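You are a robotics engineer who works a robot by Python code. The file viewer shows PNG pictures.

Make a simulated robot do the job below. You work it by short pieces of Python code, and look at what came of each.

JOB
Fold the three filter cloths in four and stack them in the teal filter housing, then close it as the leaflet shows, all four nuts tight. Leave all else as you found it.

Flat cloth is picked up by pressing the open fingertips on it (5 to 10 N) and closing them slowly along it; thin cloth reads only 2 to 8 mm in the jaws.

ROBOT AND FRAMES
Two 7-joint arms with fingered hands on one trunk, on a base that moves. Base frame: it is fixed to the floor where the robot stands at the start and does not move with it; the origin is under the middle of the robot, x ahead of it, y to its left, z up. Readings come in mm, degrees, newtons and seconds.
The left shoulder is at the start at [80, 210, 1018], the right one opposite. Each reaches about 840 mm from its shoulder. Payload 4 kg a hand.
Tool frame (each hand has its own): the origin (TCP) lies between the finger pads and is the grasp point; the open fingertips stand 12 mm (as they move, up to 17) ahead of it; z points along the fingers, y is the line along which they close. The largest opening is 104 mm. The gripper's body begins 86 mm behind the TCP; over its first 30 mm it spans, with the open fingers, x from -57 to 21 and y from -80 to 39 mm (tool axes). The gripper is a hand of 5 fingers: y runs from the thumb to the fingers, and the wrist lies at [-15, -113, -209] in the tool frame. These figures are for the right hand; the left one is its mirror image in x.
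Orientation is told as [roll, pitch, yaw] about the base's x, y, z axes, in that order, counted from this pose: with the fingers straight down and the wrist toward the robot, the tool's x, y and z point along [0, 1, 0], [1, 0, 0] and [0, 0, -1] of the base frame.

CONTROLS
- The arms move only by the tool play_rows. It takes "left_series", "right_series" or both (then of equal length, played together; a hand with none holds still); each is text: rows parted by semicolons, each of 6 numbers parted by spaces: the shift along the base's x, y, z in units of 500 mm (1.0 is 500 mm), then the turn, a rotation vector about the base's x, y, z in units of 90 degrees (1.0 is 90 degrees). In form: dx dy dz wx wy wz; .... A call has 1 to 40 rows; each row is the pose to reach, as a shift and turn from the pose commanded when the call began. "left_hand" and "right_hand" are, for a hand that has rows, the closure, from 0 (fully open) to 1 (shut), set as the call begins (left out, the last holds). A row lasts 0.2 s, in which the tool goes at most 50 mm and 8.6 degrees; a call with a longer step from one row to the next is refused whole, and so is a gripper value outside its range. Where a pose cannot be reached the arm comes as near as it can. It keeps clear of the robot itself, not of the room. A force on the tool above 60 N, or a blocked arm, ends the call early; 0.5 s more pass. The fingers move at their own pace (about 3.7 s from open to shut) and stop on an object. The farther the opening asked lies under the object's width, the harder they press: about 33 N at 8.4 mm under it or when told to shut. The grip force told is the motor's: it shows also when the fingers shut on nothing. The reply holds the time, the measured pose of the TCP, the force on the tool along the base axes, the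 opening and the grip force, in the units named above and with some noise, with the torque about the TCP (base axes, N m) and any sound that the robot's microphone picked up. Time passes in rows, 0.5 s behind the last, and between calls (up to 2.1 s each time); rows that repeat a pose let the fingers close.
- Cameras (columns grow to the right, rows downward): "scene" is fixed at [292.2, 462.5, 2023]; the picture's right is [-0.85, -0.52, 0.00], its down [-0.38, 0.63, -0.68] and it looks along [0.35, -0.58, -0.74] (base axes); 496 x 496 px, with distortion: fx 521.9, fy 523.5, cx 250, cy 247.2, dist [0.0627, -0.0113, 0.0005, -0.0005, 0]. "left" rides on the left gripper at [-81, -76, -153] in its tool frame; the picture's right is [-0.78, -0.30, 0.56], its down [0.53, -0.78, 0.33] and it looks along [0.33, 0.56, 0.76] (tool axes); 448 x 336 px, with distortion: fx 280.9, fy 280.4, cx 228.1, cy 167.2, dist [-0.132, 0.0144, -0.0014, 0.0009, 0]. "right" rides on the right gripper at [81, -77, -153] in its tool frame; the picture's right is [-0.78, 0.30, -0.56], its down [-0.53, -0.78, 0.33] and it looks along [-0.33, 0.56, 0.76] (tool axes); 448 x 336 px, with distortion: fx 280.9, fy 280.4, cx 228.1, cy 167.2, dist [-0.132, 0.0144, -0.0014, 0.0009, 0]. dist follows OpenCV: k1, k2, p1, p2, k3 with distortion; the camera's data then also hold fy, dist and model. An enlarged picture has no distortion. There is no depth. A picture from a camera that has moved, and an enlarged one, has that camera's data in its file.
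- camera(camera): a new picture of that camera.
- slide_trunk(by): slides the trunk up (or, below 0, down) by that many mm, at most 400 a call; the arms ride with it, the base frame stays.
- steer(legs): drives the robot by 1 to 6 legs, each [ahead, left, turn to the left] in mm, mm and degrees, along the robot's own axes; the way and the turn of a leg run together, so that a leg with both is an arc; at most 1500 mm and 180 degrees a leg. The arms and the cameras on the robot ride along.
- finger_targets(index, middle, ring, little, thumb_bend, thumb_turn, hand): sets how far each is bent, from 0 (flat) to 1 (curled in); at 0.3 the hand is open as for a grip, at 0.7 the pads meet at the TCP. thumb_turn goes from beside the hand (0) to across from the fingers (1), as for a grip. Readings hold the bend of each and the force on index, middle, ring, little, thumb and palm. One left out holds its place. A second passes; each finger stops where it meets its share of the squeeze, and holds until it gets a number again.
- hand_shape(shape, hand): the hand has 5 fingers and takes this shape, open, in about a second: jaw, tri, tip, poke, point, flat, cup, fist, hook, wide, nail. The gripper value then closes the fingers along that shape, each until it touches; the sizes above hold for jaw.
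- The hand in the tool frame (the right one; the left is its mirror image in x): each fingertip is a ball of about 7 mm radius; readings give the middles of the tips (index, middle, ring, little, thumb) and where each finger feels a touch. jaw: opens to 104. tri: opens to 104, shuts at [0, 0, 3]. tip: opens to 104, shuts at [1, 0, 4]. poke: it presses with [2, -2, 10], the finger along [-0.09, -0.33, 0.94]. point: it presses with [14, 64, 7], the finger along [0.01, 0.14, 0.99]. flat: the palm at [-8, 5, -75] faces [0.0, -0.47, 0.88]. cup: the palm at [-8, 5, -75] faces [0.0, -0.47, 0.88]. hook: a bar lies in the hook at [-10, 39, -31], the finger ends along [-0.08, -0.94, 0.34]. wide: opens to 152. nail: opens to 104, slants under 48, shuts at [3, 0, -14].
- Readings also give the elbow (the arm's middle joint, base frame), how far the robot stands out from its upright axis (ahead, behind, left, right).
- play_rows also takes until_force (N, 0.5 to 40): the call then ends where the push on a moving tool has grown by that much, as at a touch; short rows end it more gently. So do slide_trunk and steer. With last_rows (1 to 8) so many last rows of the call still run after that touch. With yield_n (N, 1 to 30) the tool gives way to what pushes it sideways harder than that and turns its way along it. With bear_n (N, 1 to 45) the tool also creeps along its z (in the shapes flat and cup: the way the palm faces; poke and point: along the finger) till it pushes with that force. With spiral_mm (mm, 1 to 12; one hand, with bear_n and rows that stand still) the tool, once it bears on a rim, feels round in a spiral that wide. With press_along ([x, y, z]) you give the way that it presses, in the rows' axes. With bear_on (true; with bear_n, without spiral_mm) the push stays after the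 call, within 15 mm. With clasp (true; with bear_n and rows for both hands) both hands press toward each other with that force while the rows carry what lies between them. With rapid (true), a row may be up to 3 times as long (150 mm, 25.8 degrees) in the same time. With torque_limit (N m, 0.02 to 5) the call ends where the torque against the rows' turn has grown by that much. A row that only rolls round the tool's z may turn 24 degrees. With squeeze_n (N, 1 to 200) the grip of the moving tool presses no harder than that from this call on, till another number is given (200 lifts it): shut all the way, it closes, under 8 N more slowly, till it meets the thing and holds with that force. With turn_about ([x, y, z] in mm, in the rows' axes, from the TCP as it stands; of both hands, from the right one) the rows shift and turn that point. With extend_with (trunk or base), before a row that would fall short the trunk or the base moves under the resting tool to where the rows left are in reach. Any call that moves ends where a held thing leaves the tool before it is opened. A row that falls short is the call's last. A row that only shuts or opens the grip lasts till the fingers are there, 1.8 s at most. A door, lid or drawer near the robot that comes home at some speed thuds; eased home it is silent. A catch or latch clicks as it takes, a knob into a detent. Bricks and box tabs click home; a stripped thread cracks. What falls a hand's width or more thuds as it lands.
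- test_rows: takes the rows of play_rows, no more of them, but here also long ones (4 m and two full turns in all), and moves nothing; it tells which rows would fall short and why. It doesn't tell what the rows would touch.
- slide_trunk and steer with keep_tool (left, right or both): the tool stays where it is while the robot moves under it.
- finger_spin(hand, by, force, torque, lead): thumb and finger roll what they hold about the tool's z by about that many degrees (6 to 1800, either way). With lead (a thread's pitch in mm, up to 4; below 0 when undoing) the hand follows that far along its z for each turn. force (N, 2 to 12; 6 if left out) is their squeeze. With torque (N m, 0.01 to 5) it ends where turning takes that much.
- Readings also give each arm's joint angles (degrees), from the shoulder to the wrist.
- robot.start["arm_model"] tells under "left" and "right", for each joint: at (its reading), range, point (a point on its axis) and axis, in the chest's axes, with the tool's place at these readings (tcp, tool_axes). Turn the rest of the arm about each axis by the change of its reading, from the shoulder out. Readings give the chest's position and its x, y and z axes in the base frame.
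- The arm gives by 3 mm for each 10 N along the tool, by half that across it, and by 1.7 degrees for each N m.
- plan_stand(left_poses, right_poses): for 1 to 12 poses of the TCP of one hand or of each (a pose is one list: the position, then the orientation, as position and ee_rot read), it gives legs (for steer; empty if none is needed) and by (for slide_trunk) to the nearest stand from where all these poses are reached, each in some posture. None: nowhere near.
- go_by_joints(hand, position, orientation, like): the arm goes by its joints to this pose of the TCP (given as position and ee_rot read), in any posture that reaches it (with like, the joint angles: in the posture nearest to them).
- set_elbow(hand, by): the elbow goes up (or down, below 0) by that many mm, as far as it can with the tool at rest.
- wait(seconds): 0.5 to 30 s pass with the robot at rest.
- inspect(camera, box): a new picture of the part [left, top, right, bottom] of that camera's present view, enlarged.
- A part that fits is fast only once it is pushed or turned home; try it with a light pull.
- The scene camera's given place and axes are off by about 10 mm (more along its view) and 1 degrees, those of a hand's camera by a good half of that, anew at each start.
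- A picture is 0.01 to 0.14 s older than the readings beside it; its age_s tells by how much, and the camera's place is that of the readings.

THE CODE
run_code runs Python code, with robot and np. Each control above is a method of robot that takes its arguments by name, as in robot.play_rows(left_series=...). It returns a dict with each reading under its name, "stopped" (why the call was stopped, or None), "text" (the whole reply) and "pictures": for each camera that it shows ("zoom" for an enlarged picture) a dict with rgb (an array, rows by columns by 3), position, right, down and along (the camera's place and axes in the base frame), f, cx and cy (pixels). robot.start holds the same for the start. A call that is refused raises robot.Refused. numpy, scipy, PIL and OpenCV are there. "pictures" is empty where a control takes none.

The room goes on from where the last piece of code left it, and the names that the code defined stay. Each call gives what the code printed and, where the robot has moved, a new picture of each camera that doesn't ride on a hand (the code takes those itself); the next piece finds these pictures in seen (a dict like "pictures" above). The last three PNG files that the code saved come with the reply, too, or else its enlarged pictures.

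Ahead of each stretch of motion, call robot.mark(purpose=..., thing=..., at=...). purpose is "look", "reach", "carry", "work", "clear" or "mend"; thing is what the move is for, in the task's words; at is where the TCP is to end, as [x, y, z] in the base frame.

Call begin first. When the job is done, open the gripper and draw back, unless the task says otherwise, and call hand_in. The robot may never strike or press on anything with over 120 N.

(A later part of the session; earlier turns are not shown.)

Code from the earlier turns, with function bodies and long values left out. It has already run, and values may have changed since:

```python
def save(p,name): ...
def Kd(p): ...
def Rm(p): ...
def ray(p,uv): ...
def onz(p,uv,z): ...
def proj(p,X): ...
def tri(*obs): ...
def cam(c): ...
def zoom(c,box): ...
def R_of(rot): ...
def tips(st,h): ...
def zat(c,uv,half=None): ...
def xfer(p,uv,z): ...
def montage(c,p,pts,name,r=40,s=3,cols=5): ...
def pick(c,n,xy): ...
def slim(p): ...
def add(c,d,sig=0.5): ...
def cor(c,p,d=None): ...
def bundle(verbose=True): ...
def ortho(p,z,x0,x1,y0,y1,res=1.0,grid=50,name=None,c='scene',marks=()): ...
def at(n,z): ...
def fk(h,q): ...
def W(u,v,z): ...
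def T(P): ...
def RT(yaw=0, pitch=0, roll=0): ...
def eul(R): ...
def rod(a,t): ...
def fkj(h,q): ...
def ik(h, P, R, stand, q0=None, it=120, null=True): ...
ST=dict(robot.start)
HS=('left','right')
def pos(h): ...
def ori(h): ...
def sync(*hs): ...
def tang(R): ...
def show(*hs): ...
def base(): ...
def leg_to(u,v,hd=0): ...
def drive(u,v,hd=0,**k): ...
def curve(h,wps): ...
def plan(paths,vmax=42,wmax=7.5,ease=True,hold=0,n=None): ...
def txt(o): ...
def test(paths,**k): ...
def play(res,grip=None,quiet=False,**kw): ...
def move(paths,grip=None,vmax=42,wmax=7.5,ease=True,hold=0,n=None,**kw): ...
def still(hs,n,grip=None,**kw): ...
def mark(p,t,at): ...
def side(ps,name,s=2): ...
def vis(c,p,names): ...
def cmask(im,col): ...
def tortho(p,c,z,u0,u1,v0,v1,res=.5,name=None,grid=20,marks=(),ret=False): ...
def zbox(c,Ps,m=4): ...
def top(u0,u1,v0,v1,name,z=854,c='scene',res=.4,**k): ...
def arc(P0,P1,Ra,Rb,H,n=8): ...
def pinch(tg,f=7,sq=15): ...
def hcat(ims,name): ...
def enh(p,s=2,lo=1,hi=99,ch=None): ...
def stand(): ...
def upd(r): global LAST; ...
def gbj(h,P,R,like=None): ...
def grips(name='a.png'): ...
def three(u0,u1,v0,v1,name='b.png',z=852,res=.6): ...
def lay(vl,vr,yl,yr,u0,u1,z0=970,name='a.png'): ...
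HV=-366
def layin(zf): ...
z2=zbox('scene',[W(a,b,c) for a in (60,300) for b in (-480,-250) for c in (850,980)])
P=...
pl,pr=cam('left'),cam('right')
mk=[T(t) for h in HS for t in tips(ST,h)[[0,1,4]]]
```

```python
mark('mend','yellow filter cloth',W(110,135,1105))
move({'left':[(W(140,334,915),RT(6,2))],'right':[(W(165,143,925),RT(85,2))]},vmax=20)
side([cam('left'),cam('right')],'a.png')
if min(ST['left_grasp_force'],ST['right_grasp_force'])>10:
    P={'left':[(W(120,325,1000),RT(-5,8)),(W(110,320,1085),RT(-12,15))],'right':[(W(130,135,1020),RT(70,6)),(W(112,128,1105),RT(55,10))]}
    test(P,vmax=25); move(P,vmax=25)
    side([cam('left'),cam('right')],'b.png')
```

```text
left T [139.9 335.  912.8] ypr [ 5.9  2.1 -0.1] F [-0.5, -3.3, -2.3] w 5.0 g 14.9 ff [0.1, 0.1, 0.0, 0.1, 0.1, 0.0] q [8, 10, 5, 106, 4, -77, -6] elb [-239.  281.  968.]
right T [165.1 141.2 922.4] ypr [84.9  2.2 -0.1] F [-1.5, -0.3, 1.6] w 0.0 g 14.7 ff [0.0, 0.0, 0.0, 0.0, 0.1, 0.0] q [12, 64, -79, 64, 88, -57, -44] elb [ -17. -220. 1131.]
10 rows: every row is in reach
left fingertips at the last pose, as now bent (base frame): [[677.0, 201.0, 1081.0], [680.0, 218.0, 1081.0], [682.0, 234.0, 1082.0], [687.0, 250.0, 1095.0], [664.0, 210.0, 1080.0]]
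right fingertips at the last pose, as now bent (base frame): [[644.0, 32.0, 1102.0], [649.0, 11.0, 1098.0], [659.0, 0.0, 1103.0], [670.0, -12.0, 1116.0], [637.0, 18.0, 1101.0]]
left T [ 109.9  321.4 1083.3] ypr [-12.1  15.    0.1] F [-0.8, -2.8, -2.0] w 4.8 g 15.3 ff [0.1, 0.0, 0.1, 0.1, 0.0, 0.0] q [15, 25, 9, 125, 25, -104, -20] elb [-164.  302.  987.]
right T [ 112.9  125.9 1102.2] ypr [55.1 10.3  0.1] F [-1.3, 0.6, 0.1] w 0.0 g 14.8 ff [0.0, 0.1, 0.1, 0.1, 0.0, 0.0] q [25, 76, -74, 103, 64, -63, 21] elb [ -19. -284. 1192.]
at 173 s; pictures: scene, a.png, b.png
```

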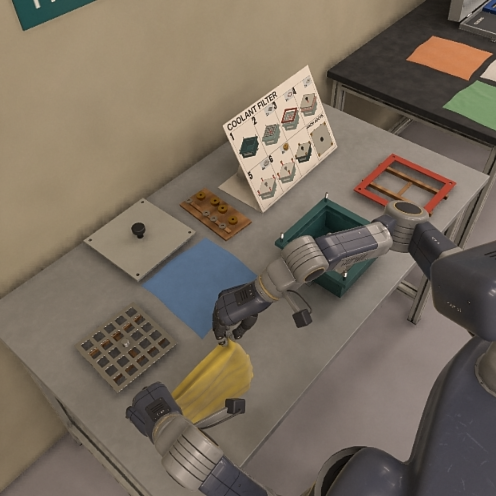

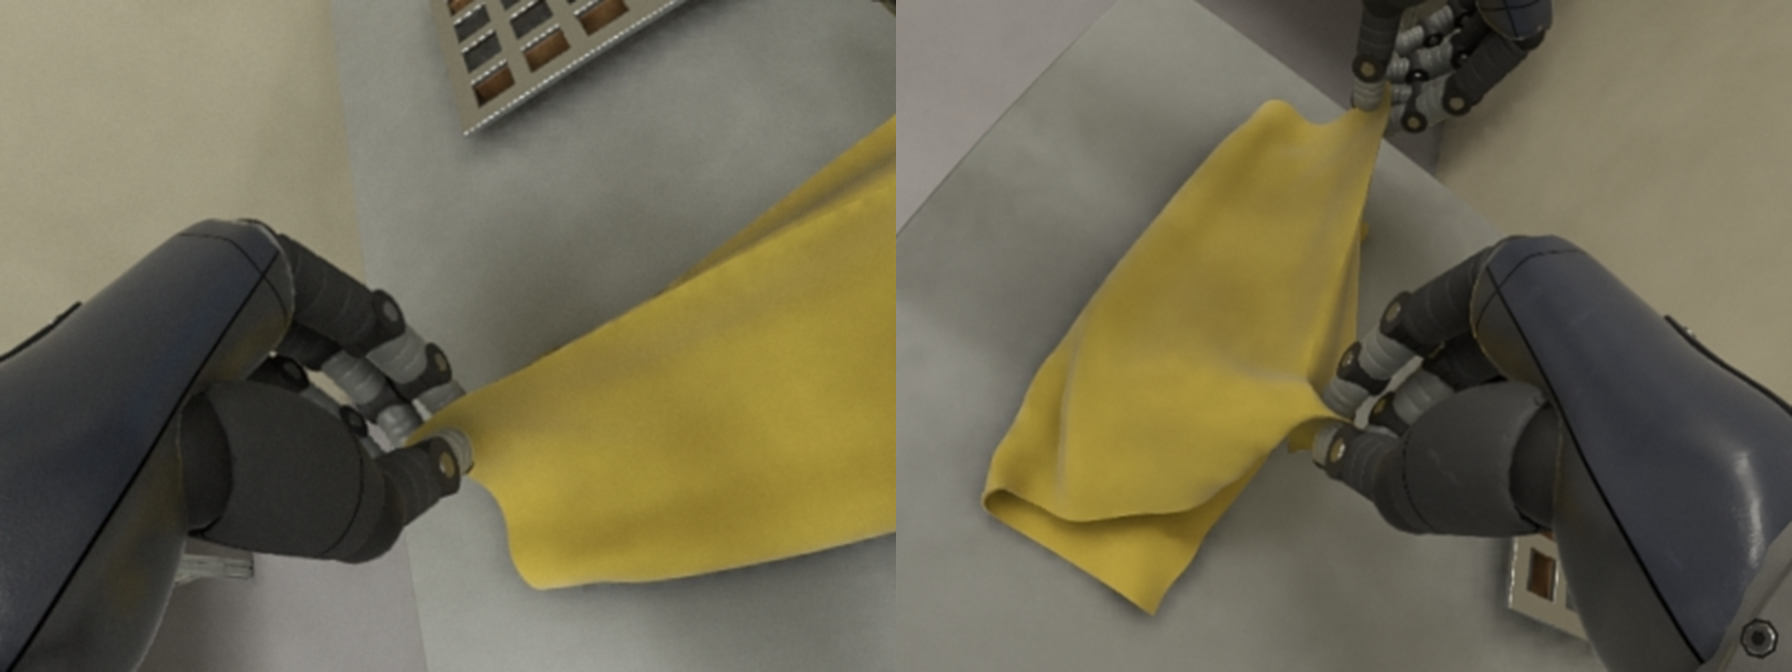

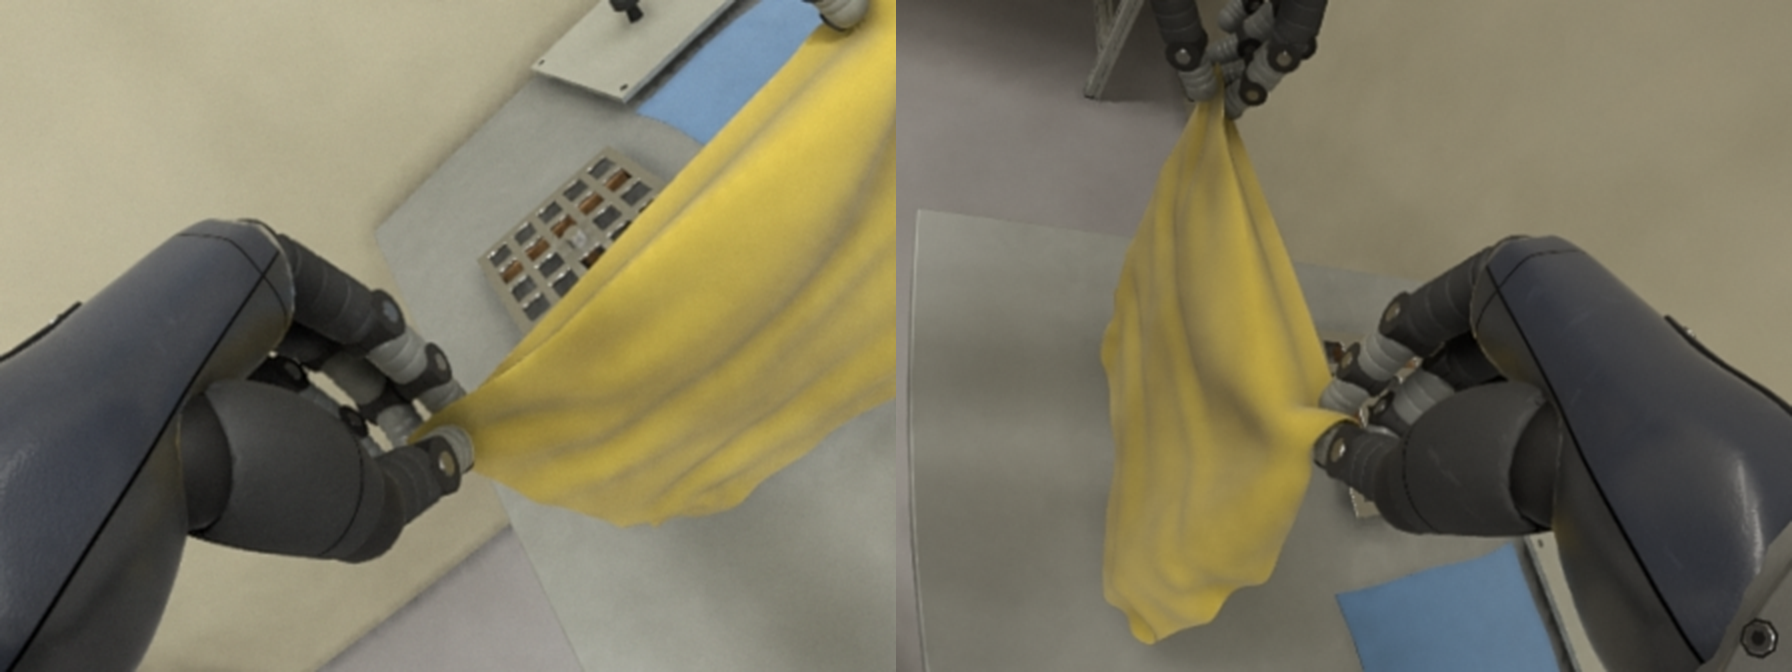

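```python
mark('mend','yellow filter cloth',W(264,122,876))
P={'left':[(W(80,323,1075),RT(-12,15)),(W(110,323,1035),RT(-12,12)),(W(180,323,955),RT(-12,8)),(W(228,323,895),RT(-12,4)),(W(247,323,875),RT(-12,2))],
   'right':[(W(80,122,1093),RT(55,10)),(W(114,122,1050),RT(55,8)),(W(192,122,962),RT(55,5)),(W(244,122,897),RT(55,2)),(W(264,122,876),RT(55,0))]}
test(P,vmax=22); move(P,vmax=22)
still(HS,1,grip=0.54,quiet=True)
mark('reach','yellow filter cloth',W(150,112,915))
move({'left':[(W(243,324,905),None),(W(140,318,925),RT(-13))],'right':[(W(258,121,907),RT(50)),(W(145,112,925),RT(13))]},vmax=28)
three(0,330,50,390,'a.png'); side([cam('left'),cam('right')],'b.png')
```

```text
17 rows: every row is in reach
left fingertips at the last pose, as now bent (base frame): [[812.0, 181.0, 869.0], [814.0, 198.0, 869.0], [817.0, 214.0, 872.0], [825.0, 228.0, 884.0], [799.0, 189.0, 871.0]]
right fingertips at the last pose, as now bent (base frame): [[793.0, 0.0, 870.0], [797.0, -21.0, 869.0], [808.0, -32.0, 874.0], [821.0, -42.0, 886.0], [785.0, -14.0, 872.0]]
left T [246.2 322.5 871.9] ypr [-12.1   2.2  -0.1] F [-0.3, -4.8, 1.0] w 4.6 g 14.5 ff [0.0, 0.0, 0.0, 0.0, 0.1, 0.0] q [9, 27, 4, 76, 15, -68, -27] elb [-152.  295.  991.]
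right T [263.4 122.  873.7] ypr [55.2  0.4  0.1] F [1.9, 3.1, 1.4] w 0.0 g 14.8 ff [0.1, 0.0, 0.1, 0.0, 0.1, 0.1] q [5, 64, -79, 45, 77, -44, -22] elb [  -9. -186. 1131.]
left T [139.8 318.6 922.1] ypr [-12.9   0.2  -0. ] F [0.7, -0.6, 0.1] w 47.2 g 0.1 ff [0.0, 0.0, 0.0, 0.1, 0.0, 0.0] q [11, 15, 5, 104, 16, -85, -26] elb [-214.  287.  971.]
right T [145.5 109.1 923.6] ypr [13.  -0.  -0.1] F [-1.1, -1.5, 1.6] w 48.1 g 0.1 ff [0.0, 0.0, 0.0, 0.0, 0.1, 0.0] q [14, 61, -89, 90, 27, -74, 67] elb [ -24. -225. 1121.]
at 183 s; pictures: scene, a.png, b.png
```

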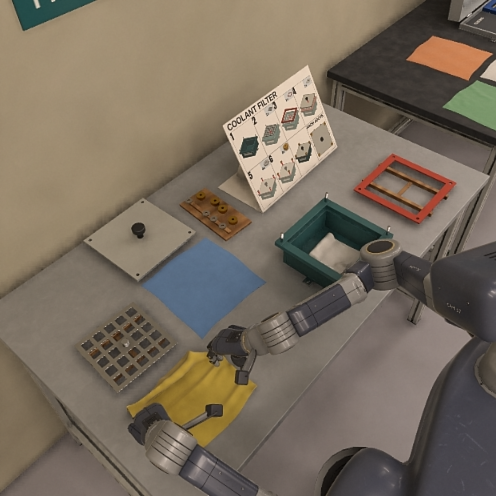

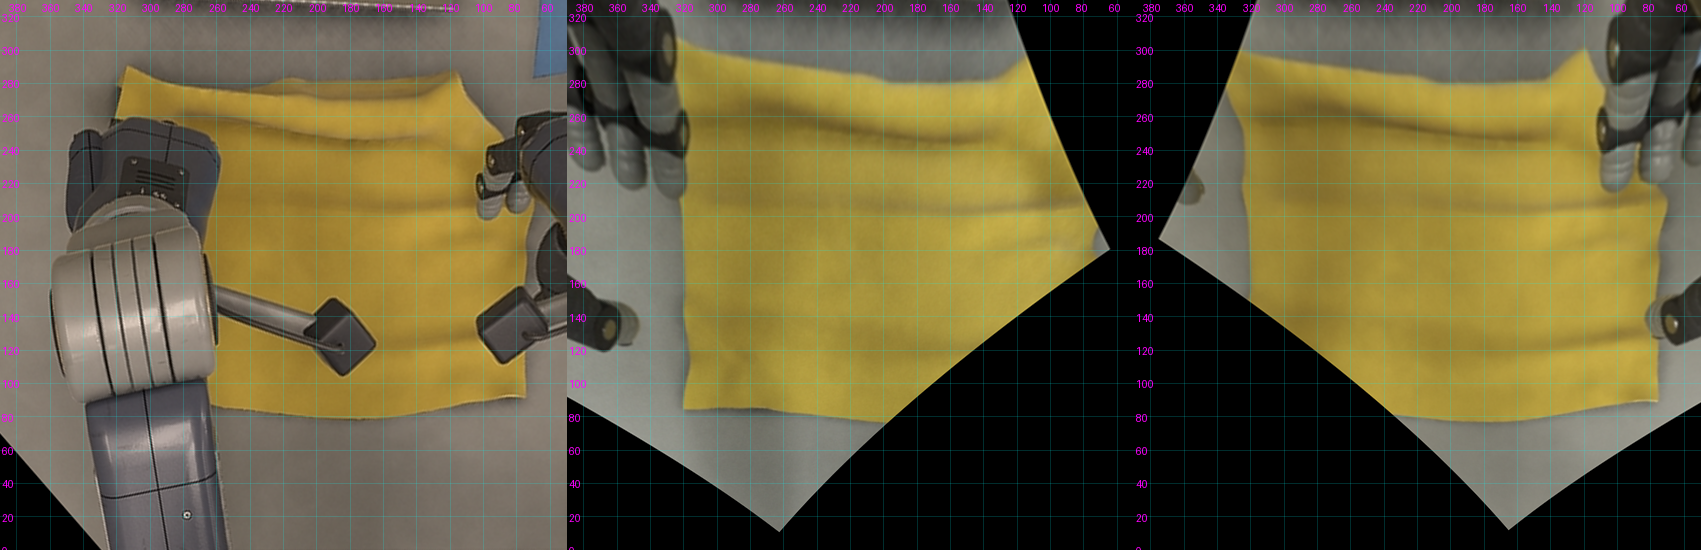

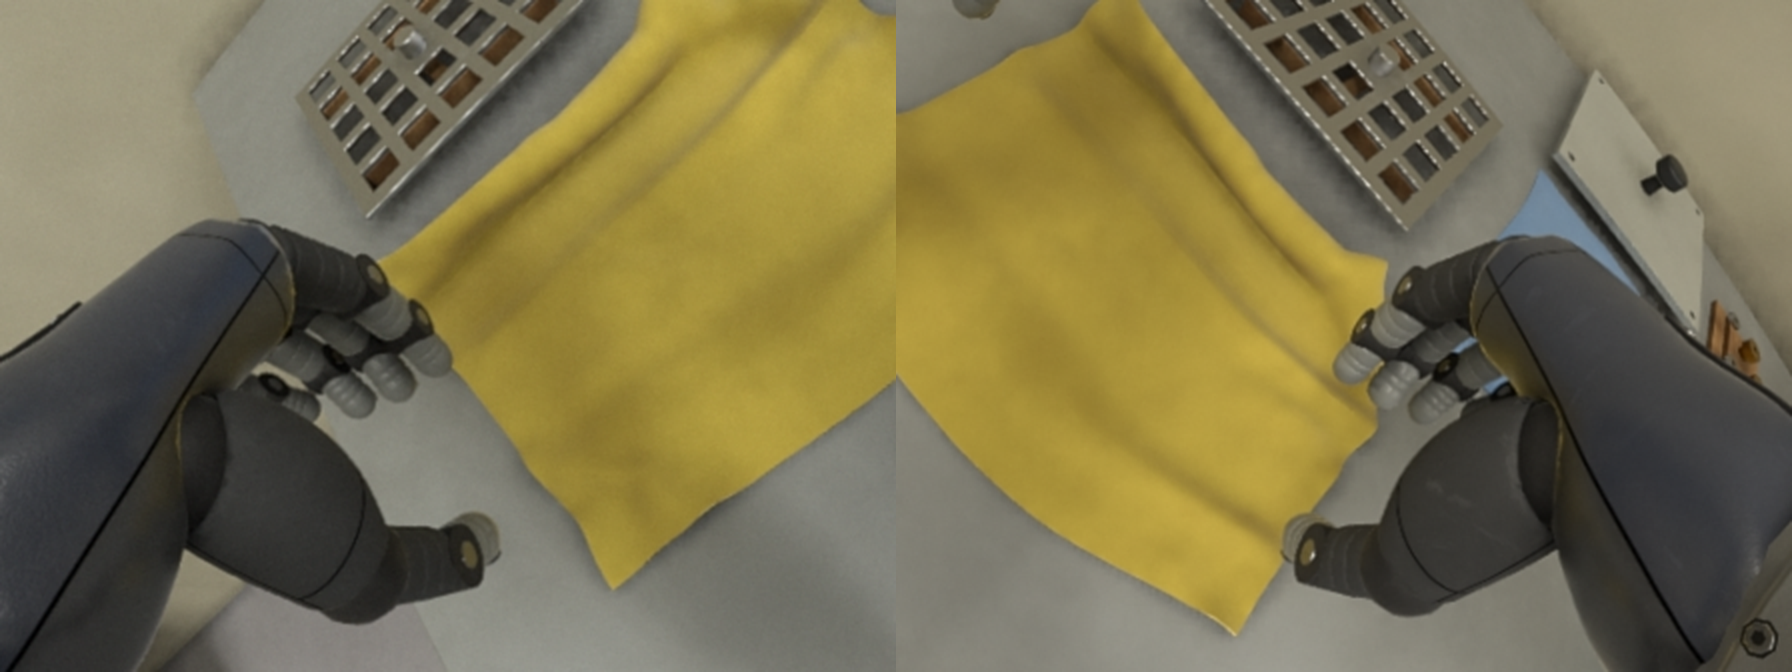

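```python
mark('reach','yellow filter cloth',W(211,97,863))
move({'left':[(W(195,300,900),RT(-13)),(W(209,296,874),RT(-13))],'right':[(W(198,99,900),RT(13)),(W(211,98,874),RT(13))]},vmax=25,quiet=True)
pinch({'left':[(W(209,296,864),None)],'right':[(W(211,98,864),None)]},f=8)
print(ST['left_fingertips'],ST['right_fingertips'])
grips(); three(40,330,50,370,'b.png')
```

```text
left T [208.7 295.6 862. ] ypr [-13.    0.3   0.1] F [-0.5, -2.1, 7.5] w 0.0 g 15.2 ff [0.0, 0.0, 0.1, 0.0, 0.1, 0.0] q [7, 21, 3, 83, 13, -70, -24] elb [-183.  287.  979.]
right T [211.   95.8 863.8] ypr [13.1  0.2  0.1] F [-1.3, 0.0, 8.1] w 0.0 g 14.9 ff [0.0, 0.0, 0.0, 0.0, 0.0, 0.0] q [11, 58, -88, 71, 28, -58, 59] elb [ -28. -213. 1109.]
[[-1.5, 4.8, 3.5], [11.2, 3.2, 3.5], [27.5, -0.5, 0.4], [42.2, 1.5, -11.9], [3.2, -9.7, 3.4]] [[4.7, 4.9, 5.0], [-11.0, 2.8, 4.9], [-27.9, 0.5, 0.1], [-43.3, 2.0, -12.1], [-0.4, -7.4, 4.1]]
at 189 s; pictures: scene, a.png, b.png
```

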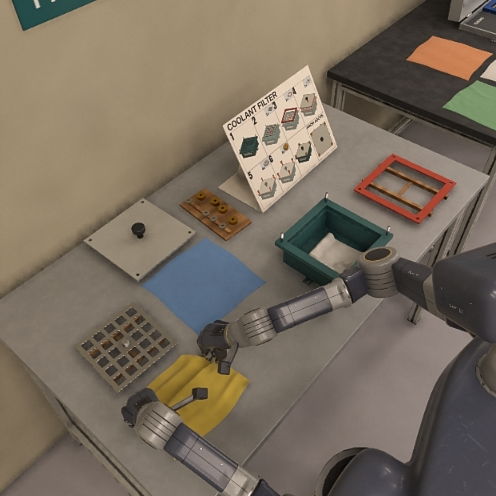

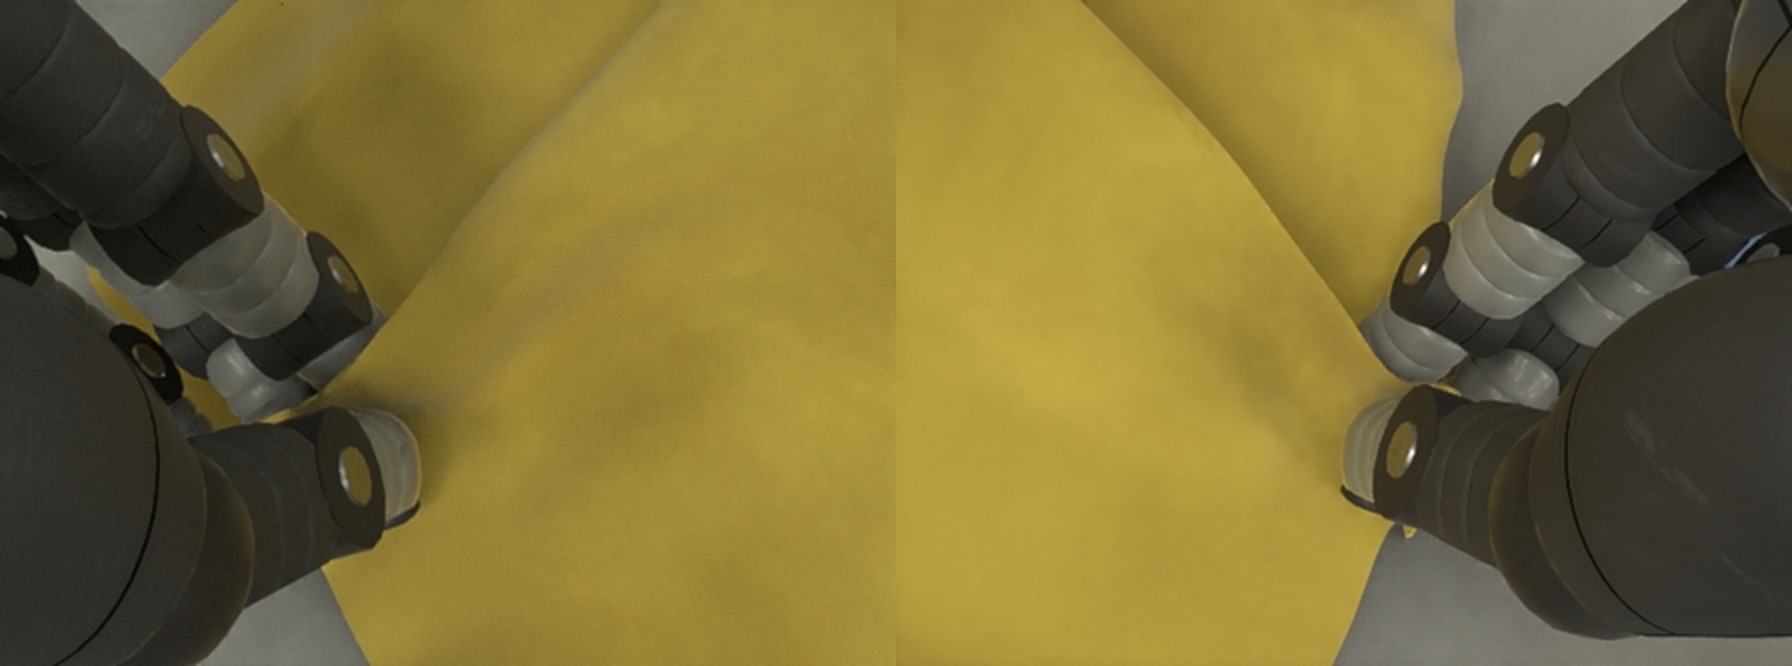

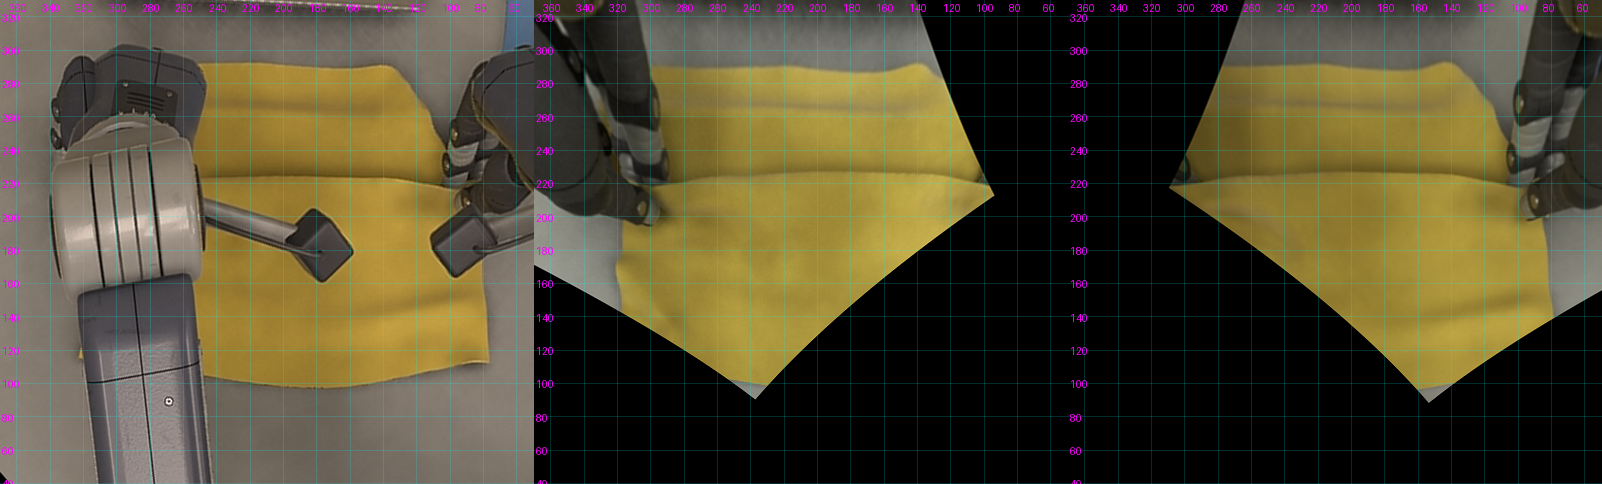

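```python
mark('work','yellow filter cloth',W(255,99,1003))
move({'left':[(W(210,296,905),RT(-13,1))],'right':[(W(211,98,905),RT(13,1))]},vmax=18)
side([cam('left'),cam('right')],'a.png')
if min(ST['left_grasp_force'],ST['right_grasp_force'])>10:
    move({'left':[(W(220,296,965),RT(-13,4)),(W(255,296,1003),RT(-13,8))],'right':[(W(220,98.5,965),RT(13,4)),(W(255,98.5,1003),RT(13,8))]},vmax=20)
    side([cam('left'),cam('right')],'b.png')
    z2=zbox('scene',[W(a,b,c) for a in (190,320) for b in (50,350) for c in (850,1000)]); enh(z2,1.7).save('c.png')
```

```text
left T [209.1 297.1 902.2] ypr [-13.    0.9  -0.3] F [-0.7, -1.1, -1.0] w 0.0 g 15.5 ff [0.1, 0.0, 0.0, 0.0, 0.0, 0.0] q [8, 23, 3, 88, 14, -76, -22] elb [-172.  289.  982.]
right T [211.2  96.8 904.1] ypr [13.   0.8 -0.2] F [-0.5, -0.8, 1.5] w 0.0 g 14.9 ff [0.0, 0.1, 0.1, 0.1, 0.0, 0.0] q [12, 61, -86, 76, 29, -64, 58] elb [ -22. -220. 1120.]
left T [ 254.5  297.9 1000. ] ypr [-12.9   8.    0. ] F [-2.0, -1.0, -0.5] w 0.0 g 14.3 ff [0.0, 0.0, 0.1, 0.0, 0.0, 0.1] q [8, 35, 3, 89, 15, -82, -20] elb [-117.  297. 1008.]
right T [ 255.7   98.5 1001.9] ypr [13.   8.  -0.1] F [-1.4, -2.1, -0.6] w 0.0 g 15.2 ff [0.1, 0.0, 0.0, 0.1, 0.0, 0.1] q [12, 71, -80, 78, 33, -67, 56] elb [  -3. -222. 1163.]
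at 193 s; pictures: scene, a.png, b.png, c.png
```

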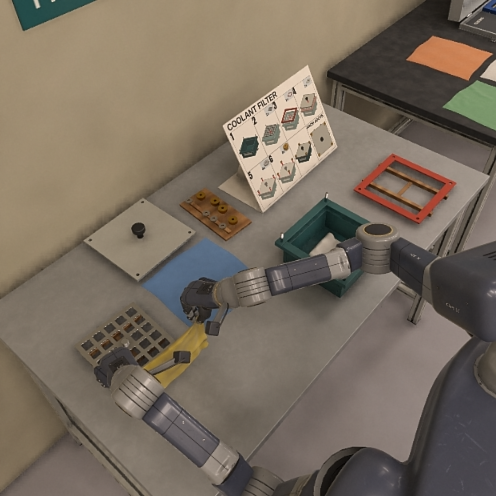

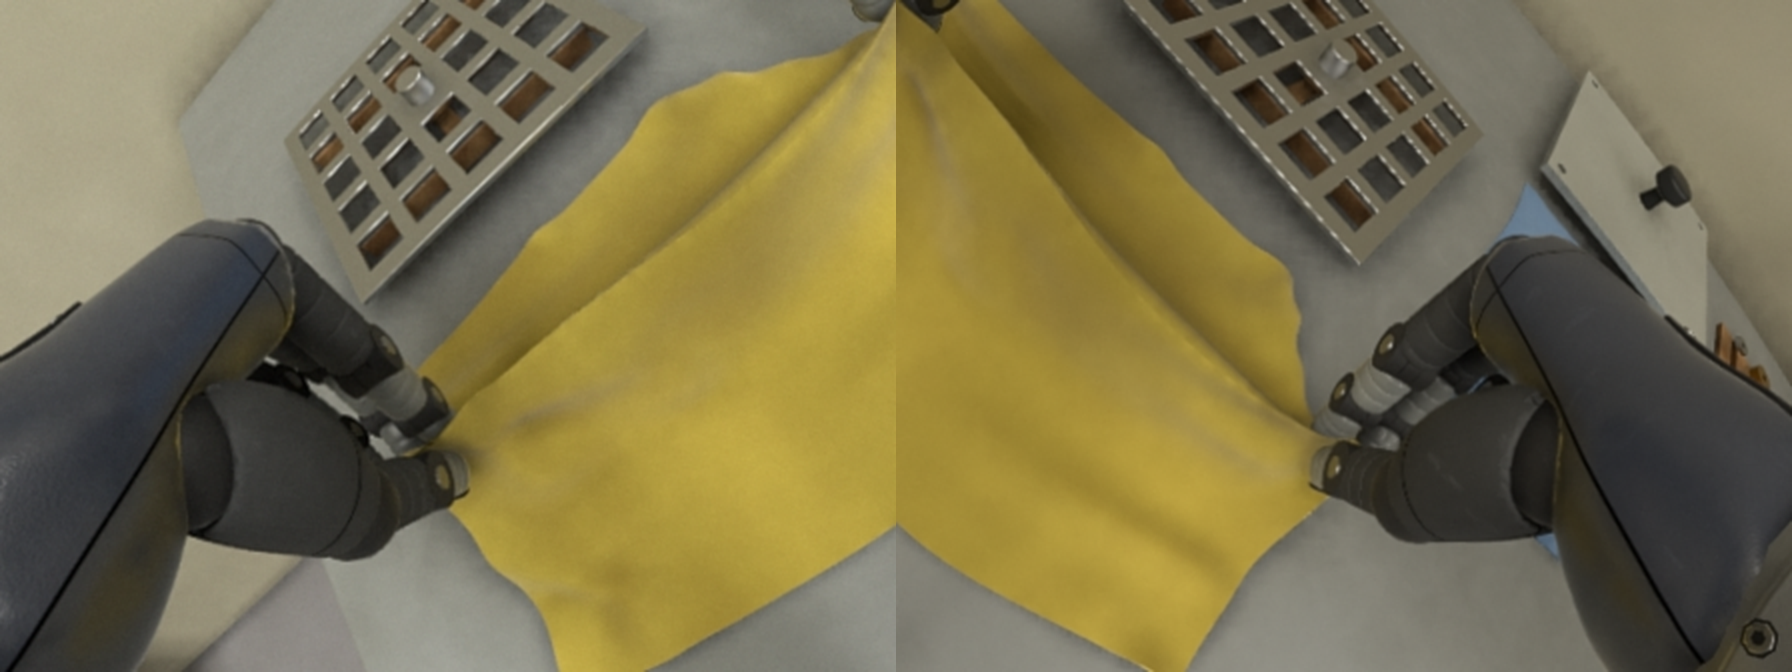

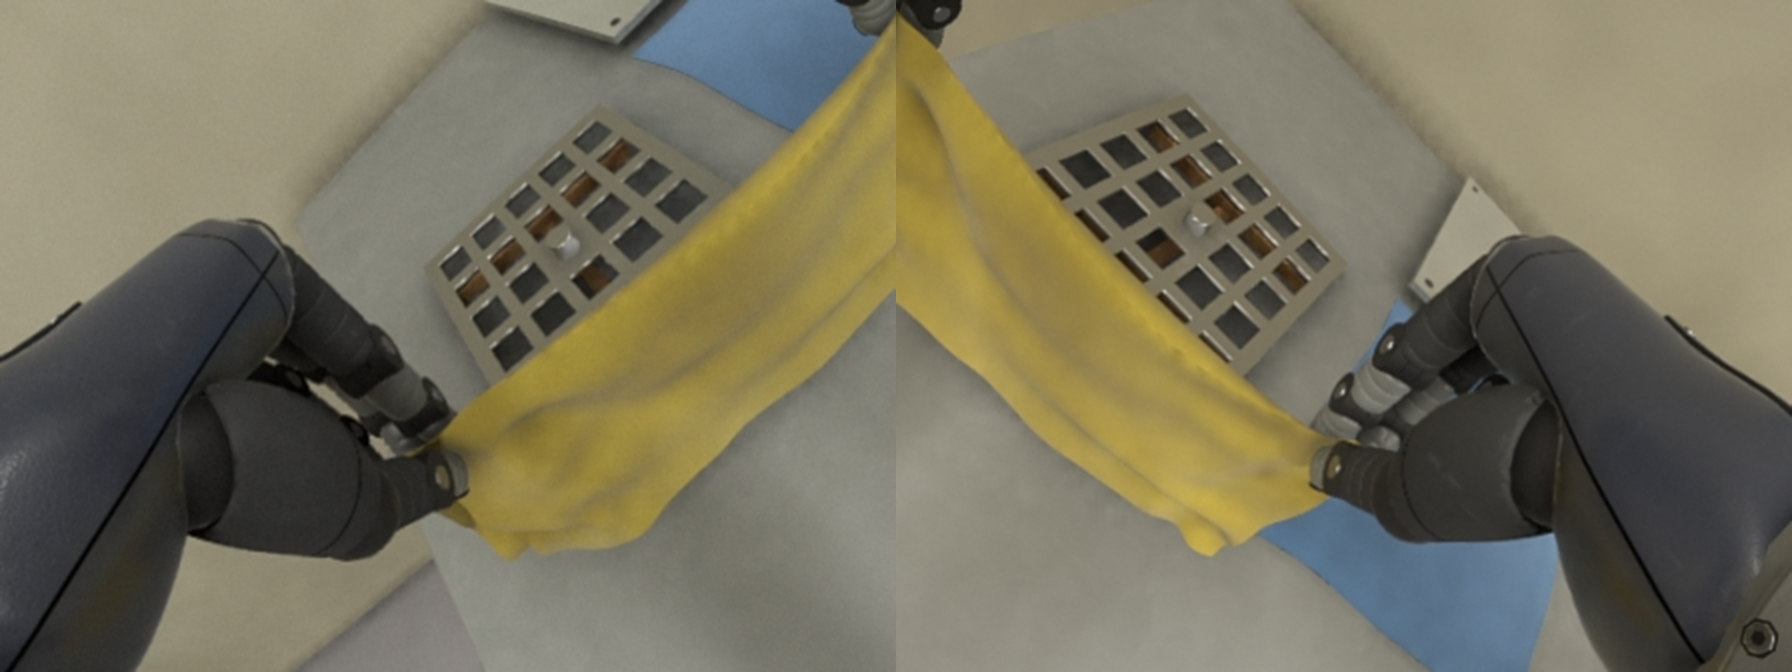

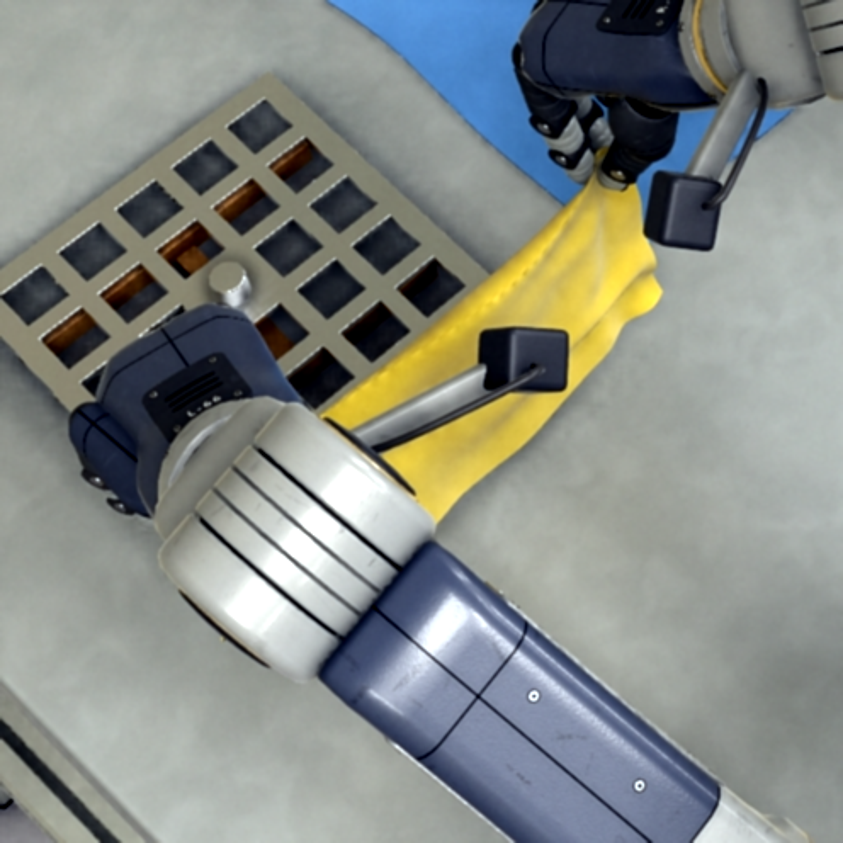

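```python
def lay(vl,vr,yl,yr,u0,u1):
    pts=[(0.09,979,9),(0.33,956,13),(0.67,908,19),(1,873,25)]
    return {h:[(W(u0+(u1-u0)*s,v,z),RT(y,p)) for s,z,p in pts] for h,v,y in (('left',vl,yl),('right',vr,yr))}
def letgo(u,vl,vr,yl,yr,grip=0.47):
    move({'left':[(W(u,vl,875),None),(W(u-3,vl,884),None),(W(u-6,vl+5,935),RT(yl,15))],'right':[(W(u,vr,875),None),(W(u-3,vr,884),None),(W(u-6,vr-5,935),RT(yr,15))]},grip=grip,vmax=10)
mark('work','yellow filter cloth',W(82,98.5,873))
P=lay(297,98,-13,13,255,82)
test(P,vmax=20); move(P,vmax=20)
mark('clear','yellow filter cloth',W(76,93,935))
letgo(82,297,98,-13,13,grip=0.55)
three(20,260,30,370,'a.png',z=853)
side([cam('left'),cam('right')],'b.png')
```

```text
13 rows: every row is in reach
left fingertips at the last pose, as now bent (base frame): [[641.0, 189.0, 868.0], [645.0, 201.0, 868.0], [647.0, 218.0, 870.0], [649.0, 234.0, 881.0], [631.0, 199.0, 863.0]]
right fingertips at the last pose, as now bent (base frame): [[610.0, 0.0, 870.0], [609.0, -16.0, 869.0], [605.0, -34.0, 872.0], [602.0, -49.0, 884.0], [599.0, -6.0, 865.0]]
left T [ 81.3 298.3 870. ] ypr [-12.8  24.7   0.1] F [-1.4, 0.1, -0.4] w 0.0 g 15.3 ff [0.1, 0.1, 0.0, 0.0, 0.0, 0.0] q [11, -19, 10, 109, 48, -43, -53] elb [-384.  253.  989.]
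right T [ 82.4  97.3 871.3] ypr [12.9 24.8  0.1] F [-0.1, -2.0, -0.1] w 0.0 g 14.9 ff [0.0, 0.1, 0.0, 0.0, 0.0, 0.0] q [30, 41, -117, 100, -27, -72, 91] elb [-106. -259. 1047.]
left T [ 75.4 303.5 932.8] ypr [-13.   14.9  -0.2] F [-1.0, -0.7, -1.9] w 45.8 g 0.1 ff [0.1, 0.1, 0.0, 0.1, 0.1, 0.0] q [12, -9, 10, 121, 30, -68, -33] elb [-335.  261.  973.]
right T [ 76.4  92.3 934. ] ypr [13.  15.3  0. ] F [-2.0, -1.0, -0.1] w 45.9 g 0.0 ff [0.1, 0.0, 0.0, 0.1, 0.0, 0.0] q [26, 46, -102, 110, -5, -81, 75] elb [ -86. -257. 1062.]
at 199 s; pictures: scene, a.png, b.png
```

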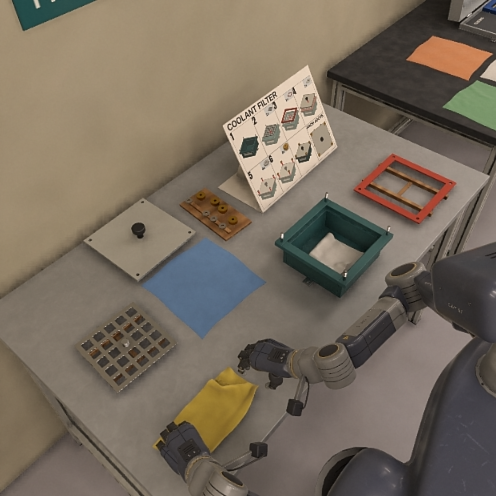

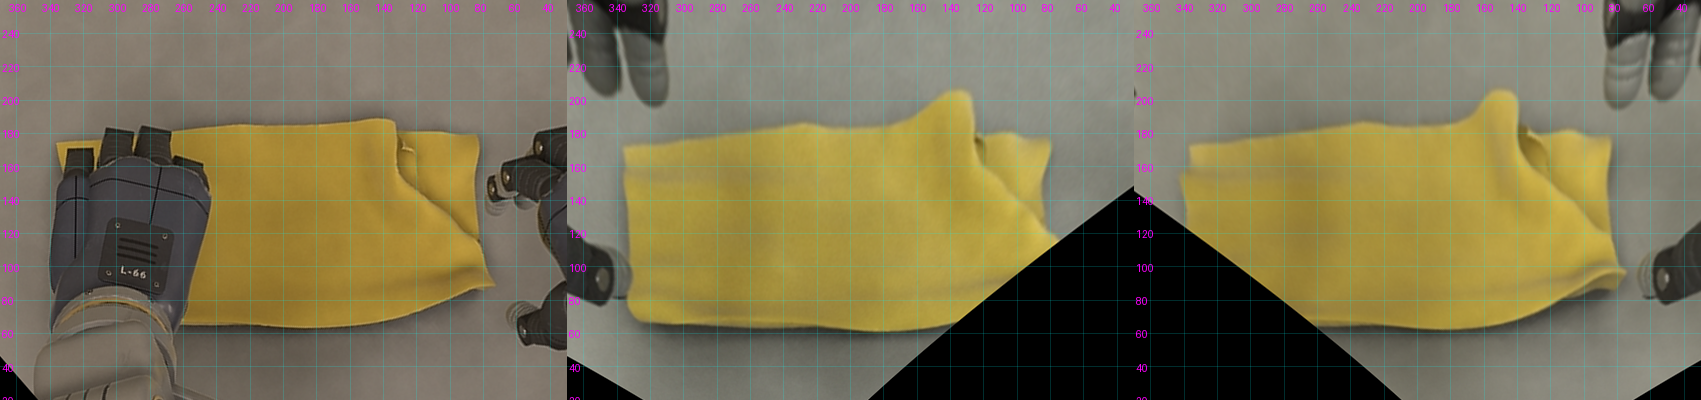

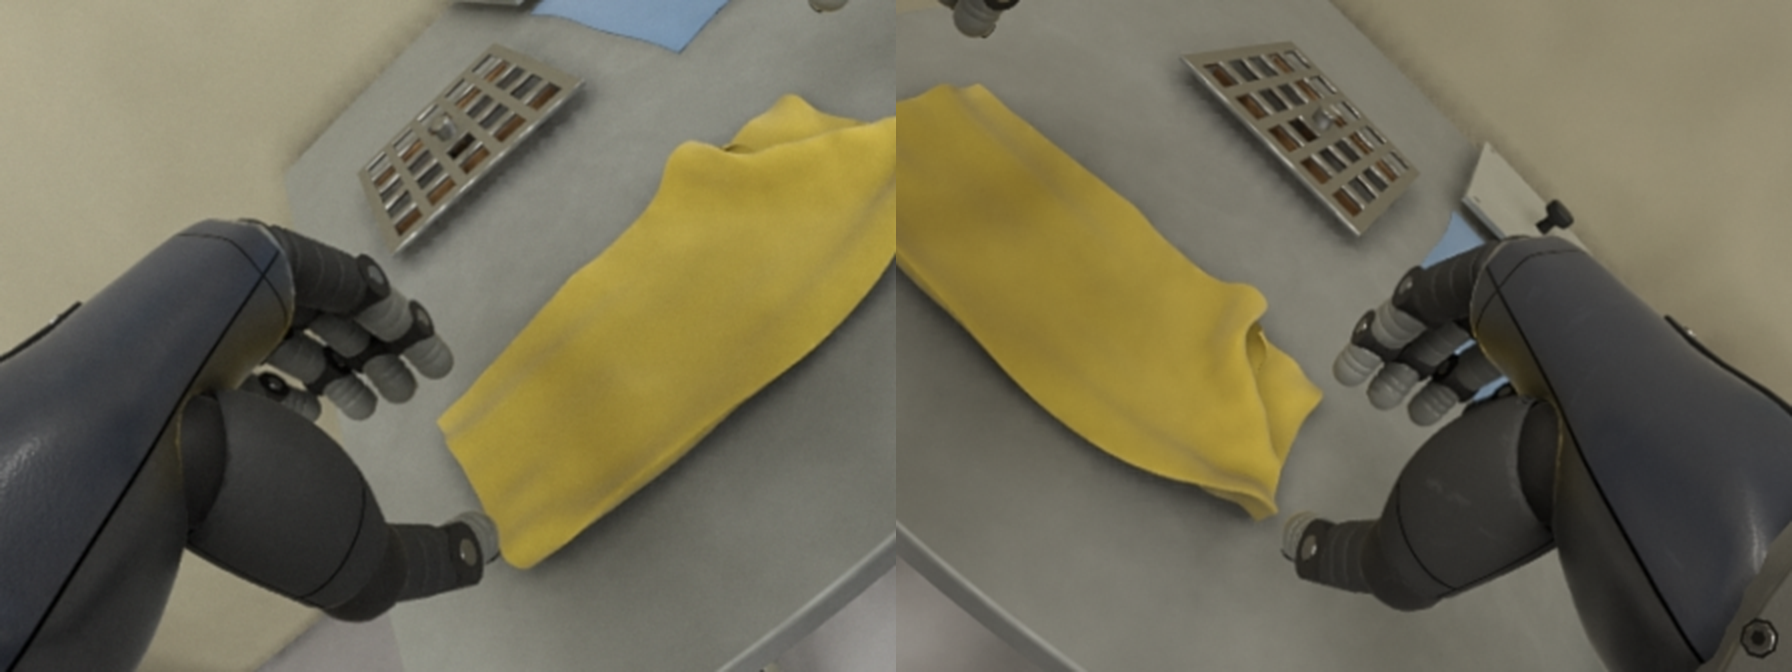

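```python
Pc=[W(a,b,c) for a in (135,200) for b in (75,165) for c in (852,880)]
z1=zbox('scene',Pc); z2=zbox('right',Pc); z3=zbox('left',Pc)
hcat([enh(z1,1.35),enh(z2,1.3),enh(z3,1.3)],'a.png')
Pc=[W(a,b,c) for a in (120,195) for b in (290,350) for c in (852,865)]
hcat([enh(zbox('scene',Pc),1.35),enh(zbox('right',Pc),1.3),enh(zbox('left',Pc),1.3)],'b.png')
```

```text
at 199 s; pictures: a.png, b.png
```

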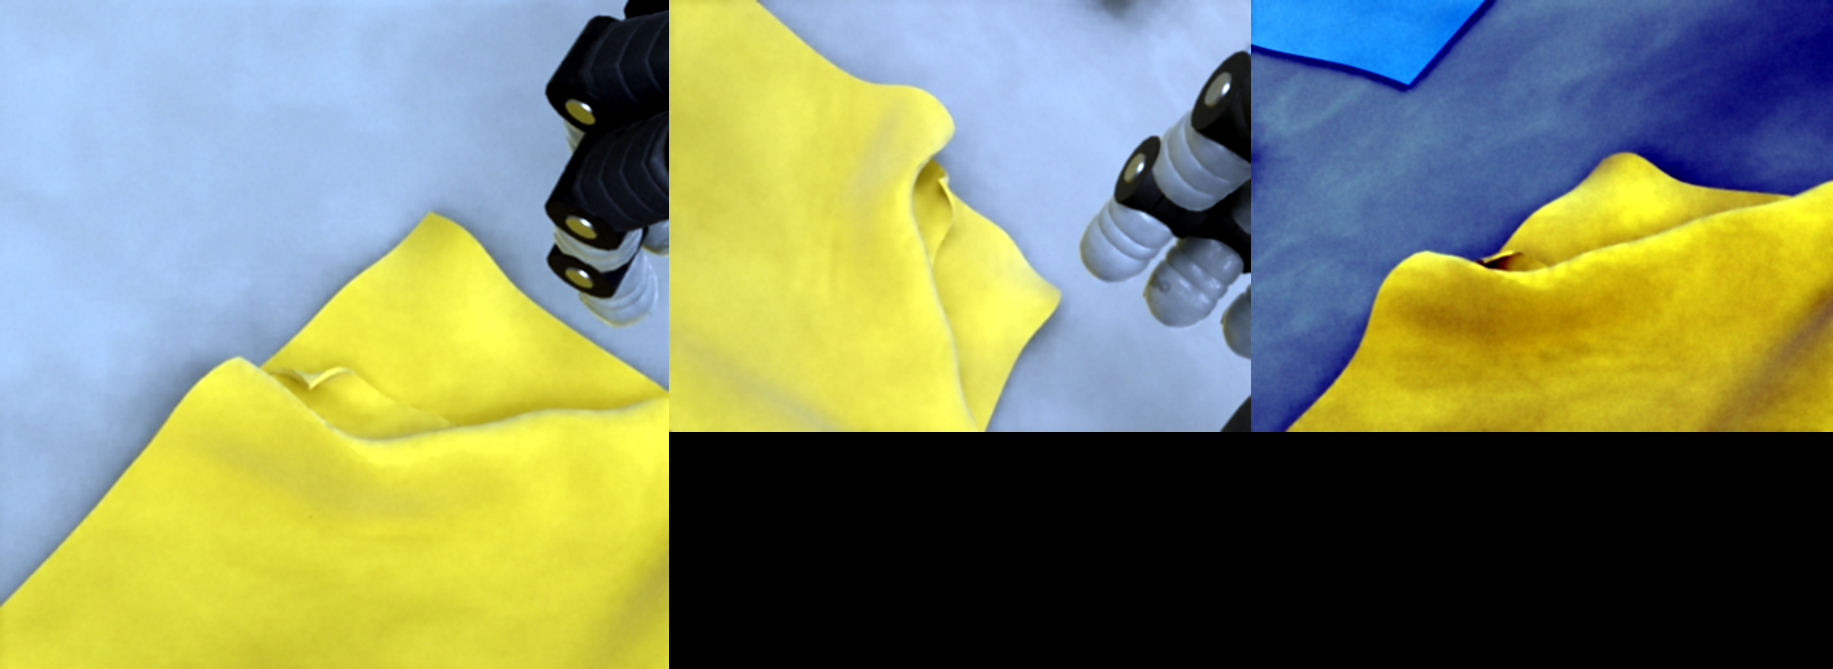

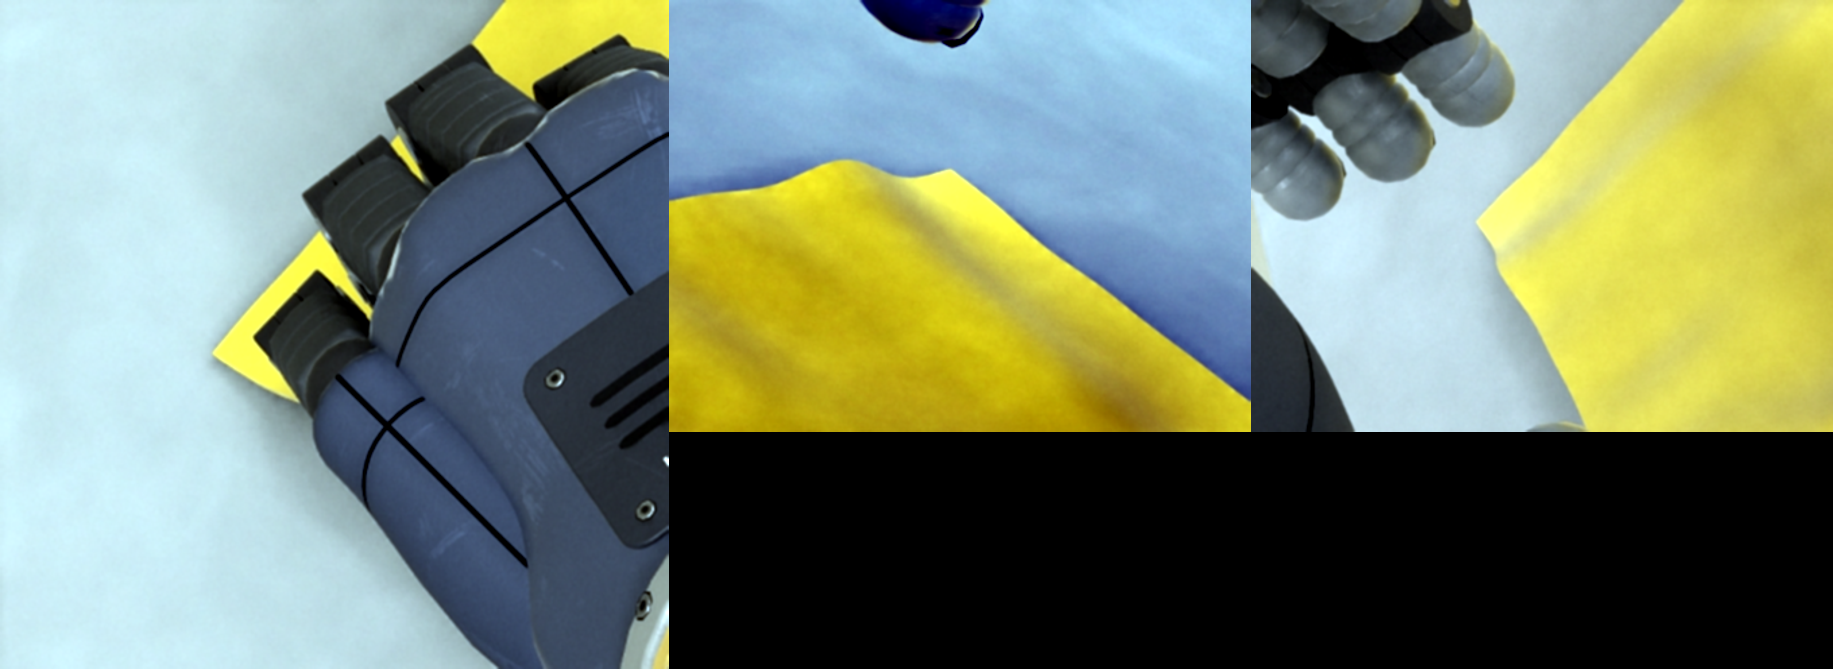

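```python
mark('reach','yellow filter cloth',W(129,214,863))
P={'left':[(W(80,350,1000),RT(-12,12)),(W(90,400,1050),RT(-10,8)),(W(90,405,1050),RT(-10,8))],'right':[(W(100,135,950),RT(48,6)),(W(126,205,925),RT(86,0)),(W(129,214,878),RT(90))]}
test(P); move(P,grip=0.47)
d=W(129,214,0)-pos('right'); d[2]=0
pinch({'right':[(W(129,214,865)+d,None)]},f=9)
print(ST['right_fingertips'])
side([zoom('right',[118,140,298,275]),cam('right')],'b.png')
top(20,230,50,370,'a.png',z=853,res=.3)
```

```text
13 rows: every row is in reach
left fingertips at the last pose, as now bent (base frame): [[689.0, 282.0, 1047.0], [695.0, 298.0, 1047.0], [701.0, 314.0, 1050.0], [706.0, 327.0, 1064.0], [633.0, 309.0, 1040.0]]
right fingertips at the last pose, as now bent (base frame): [[669.0, 131.0, 873.0], [685.0, 128.0, 873.0], [702.0, 126.0, 877.0], [717.0, 126.0, 889.0], [664.0, 70.0, 874.0]]
left T [  89.1  406.9 1047. ] ypr [-10.    7.9   0.1] F [-0.1, -1.1, -1.2] w 52.9 g 0.1 ff [0.0, 0.0, 0.0, 0.1, 0.0, 0.1] q [23, 27, 17, 117, 27, -109, -33] elb [-160.  318.  990.]
right T [130.  213.5 877.8] ypr [89.7  0.2  0.1] F [1.4, -0.8, 0.0] w 53.5 g 0.1 ff [0.0, 0.0, 0.0, 0.0, 0.0, 0.0] q [-1, 66, -89, 56, 95, -48, -44] elb [  -0. -161. 1144.]
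right T [129.6 213.4 863.2] ypr [90.   0.3 -0.1] F [-1.8, -2.3, 9.6] w 0.0 g 14.9 ff [0.0, 0.0, 0.1, 0.1, 0.1, 0.1] q [-2, 64, -88, 53, 94, -47, -47] elb [  -4. -157. 1135.]
[[6.2, 2.9, 3.5], [-11.7, 3.8, 3.7], [-27.8, 0.3, 0.0], [-42.8, 0.4, -11.6], [-0.2, -12.0, 2.7]]
at 208 s; pictures: scene, b.png, a.png
```

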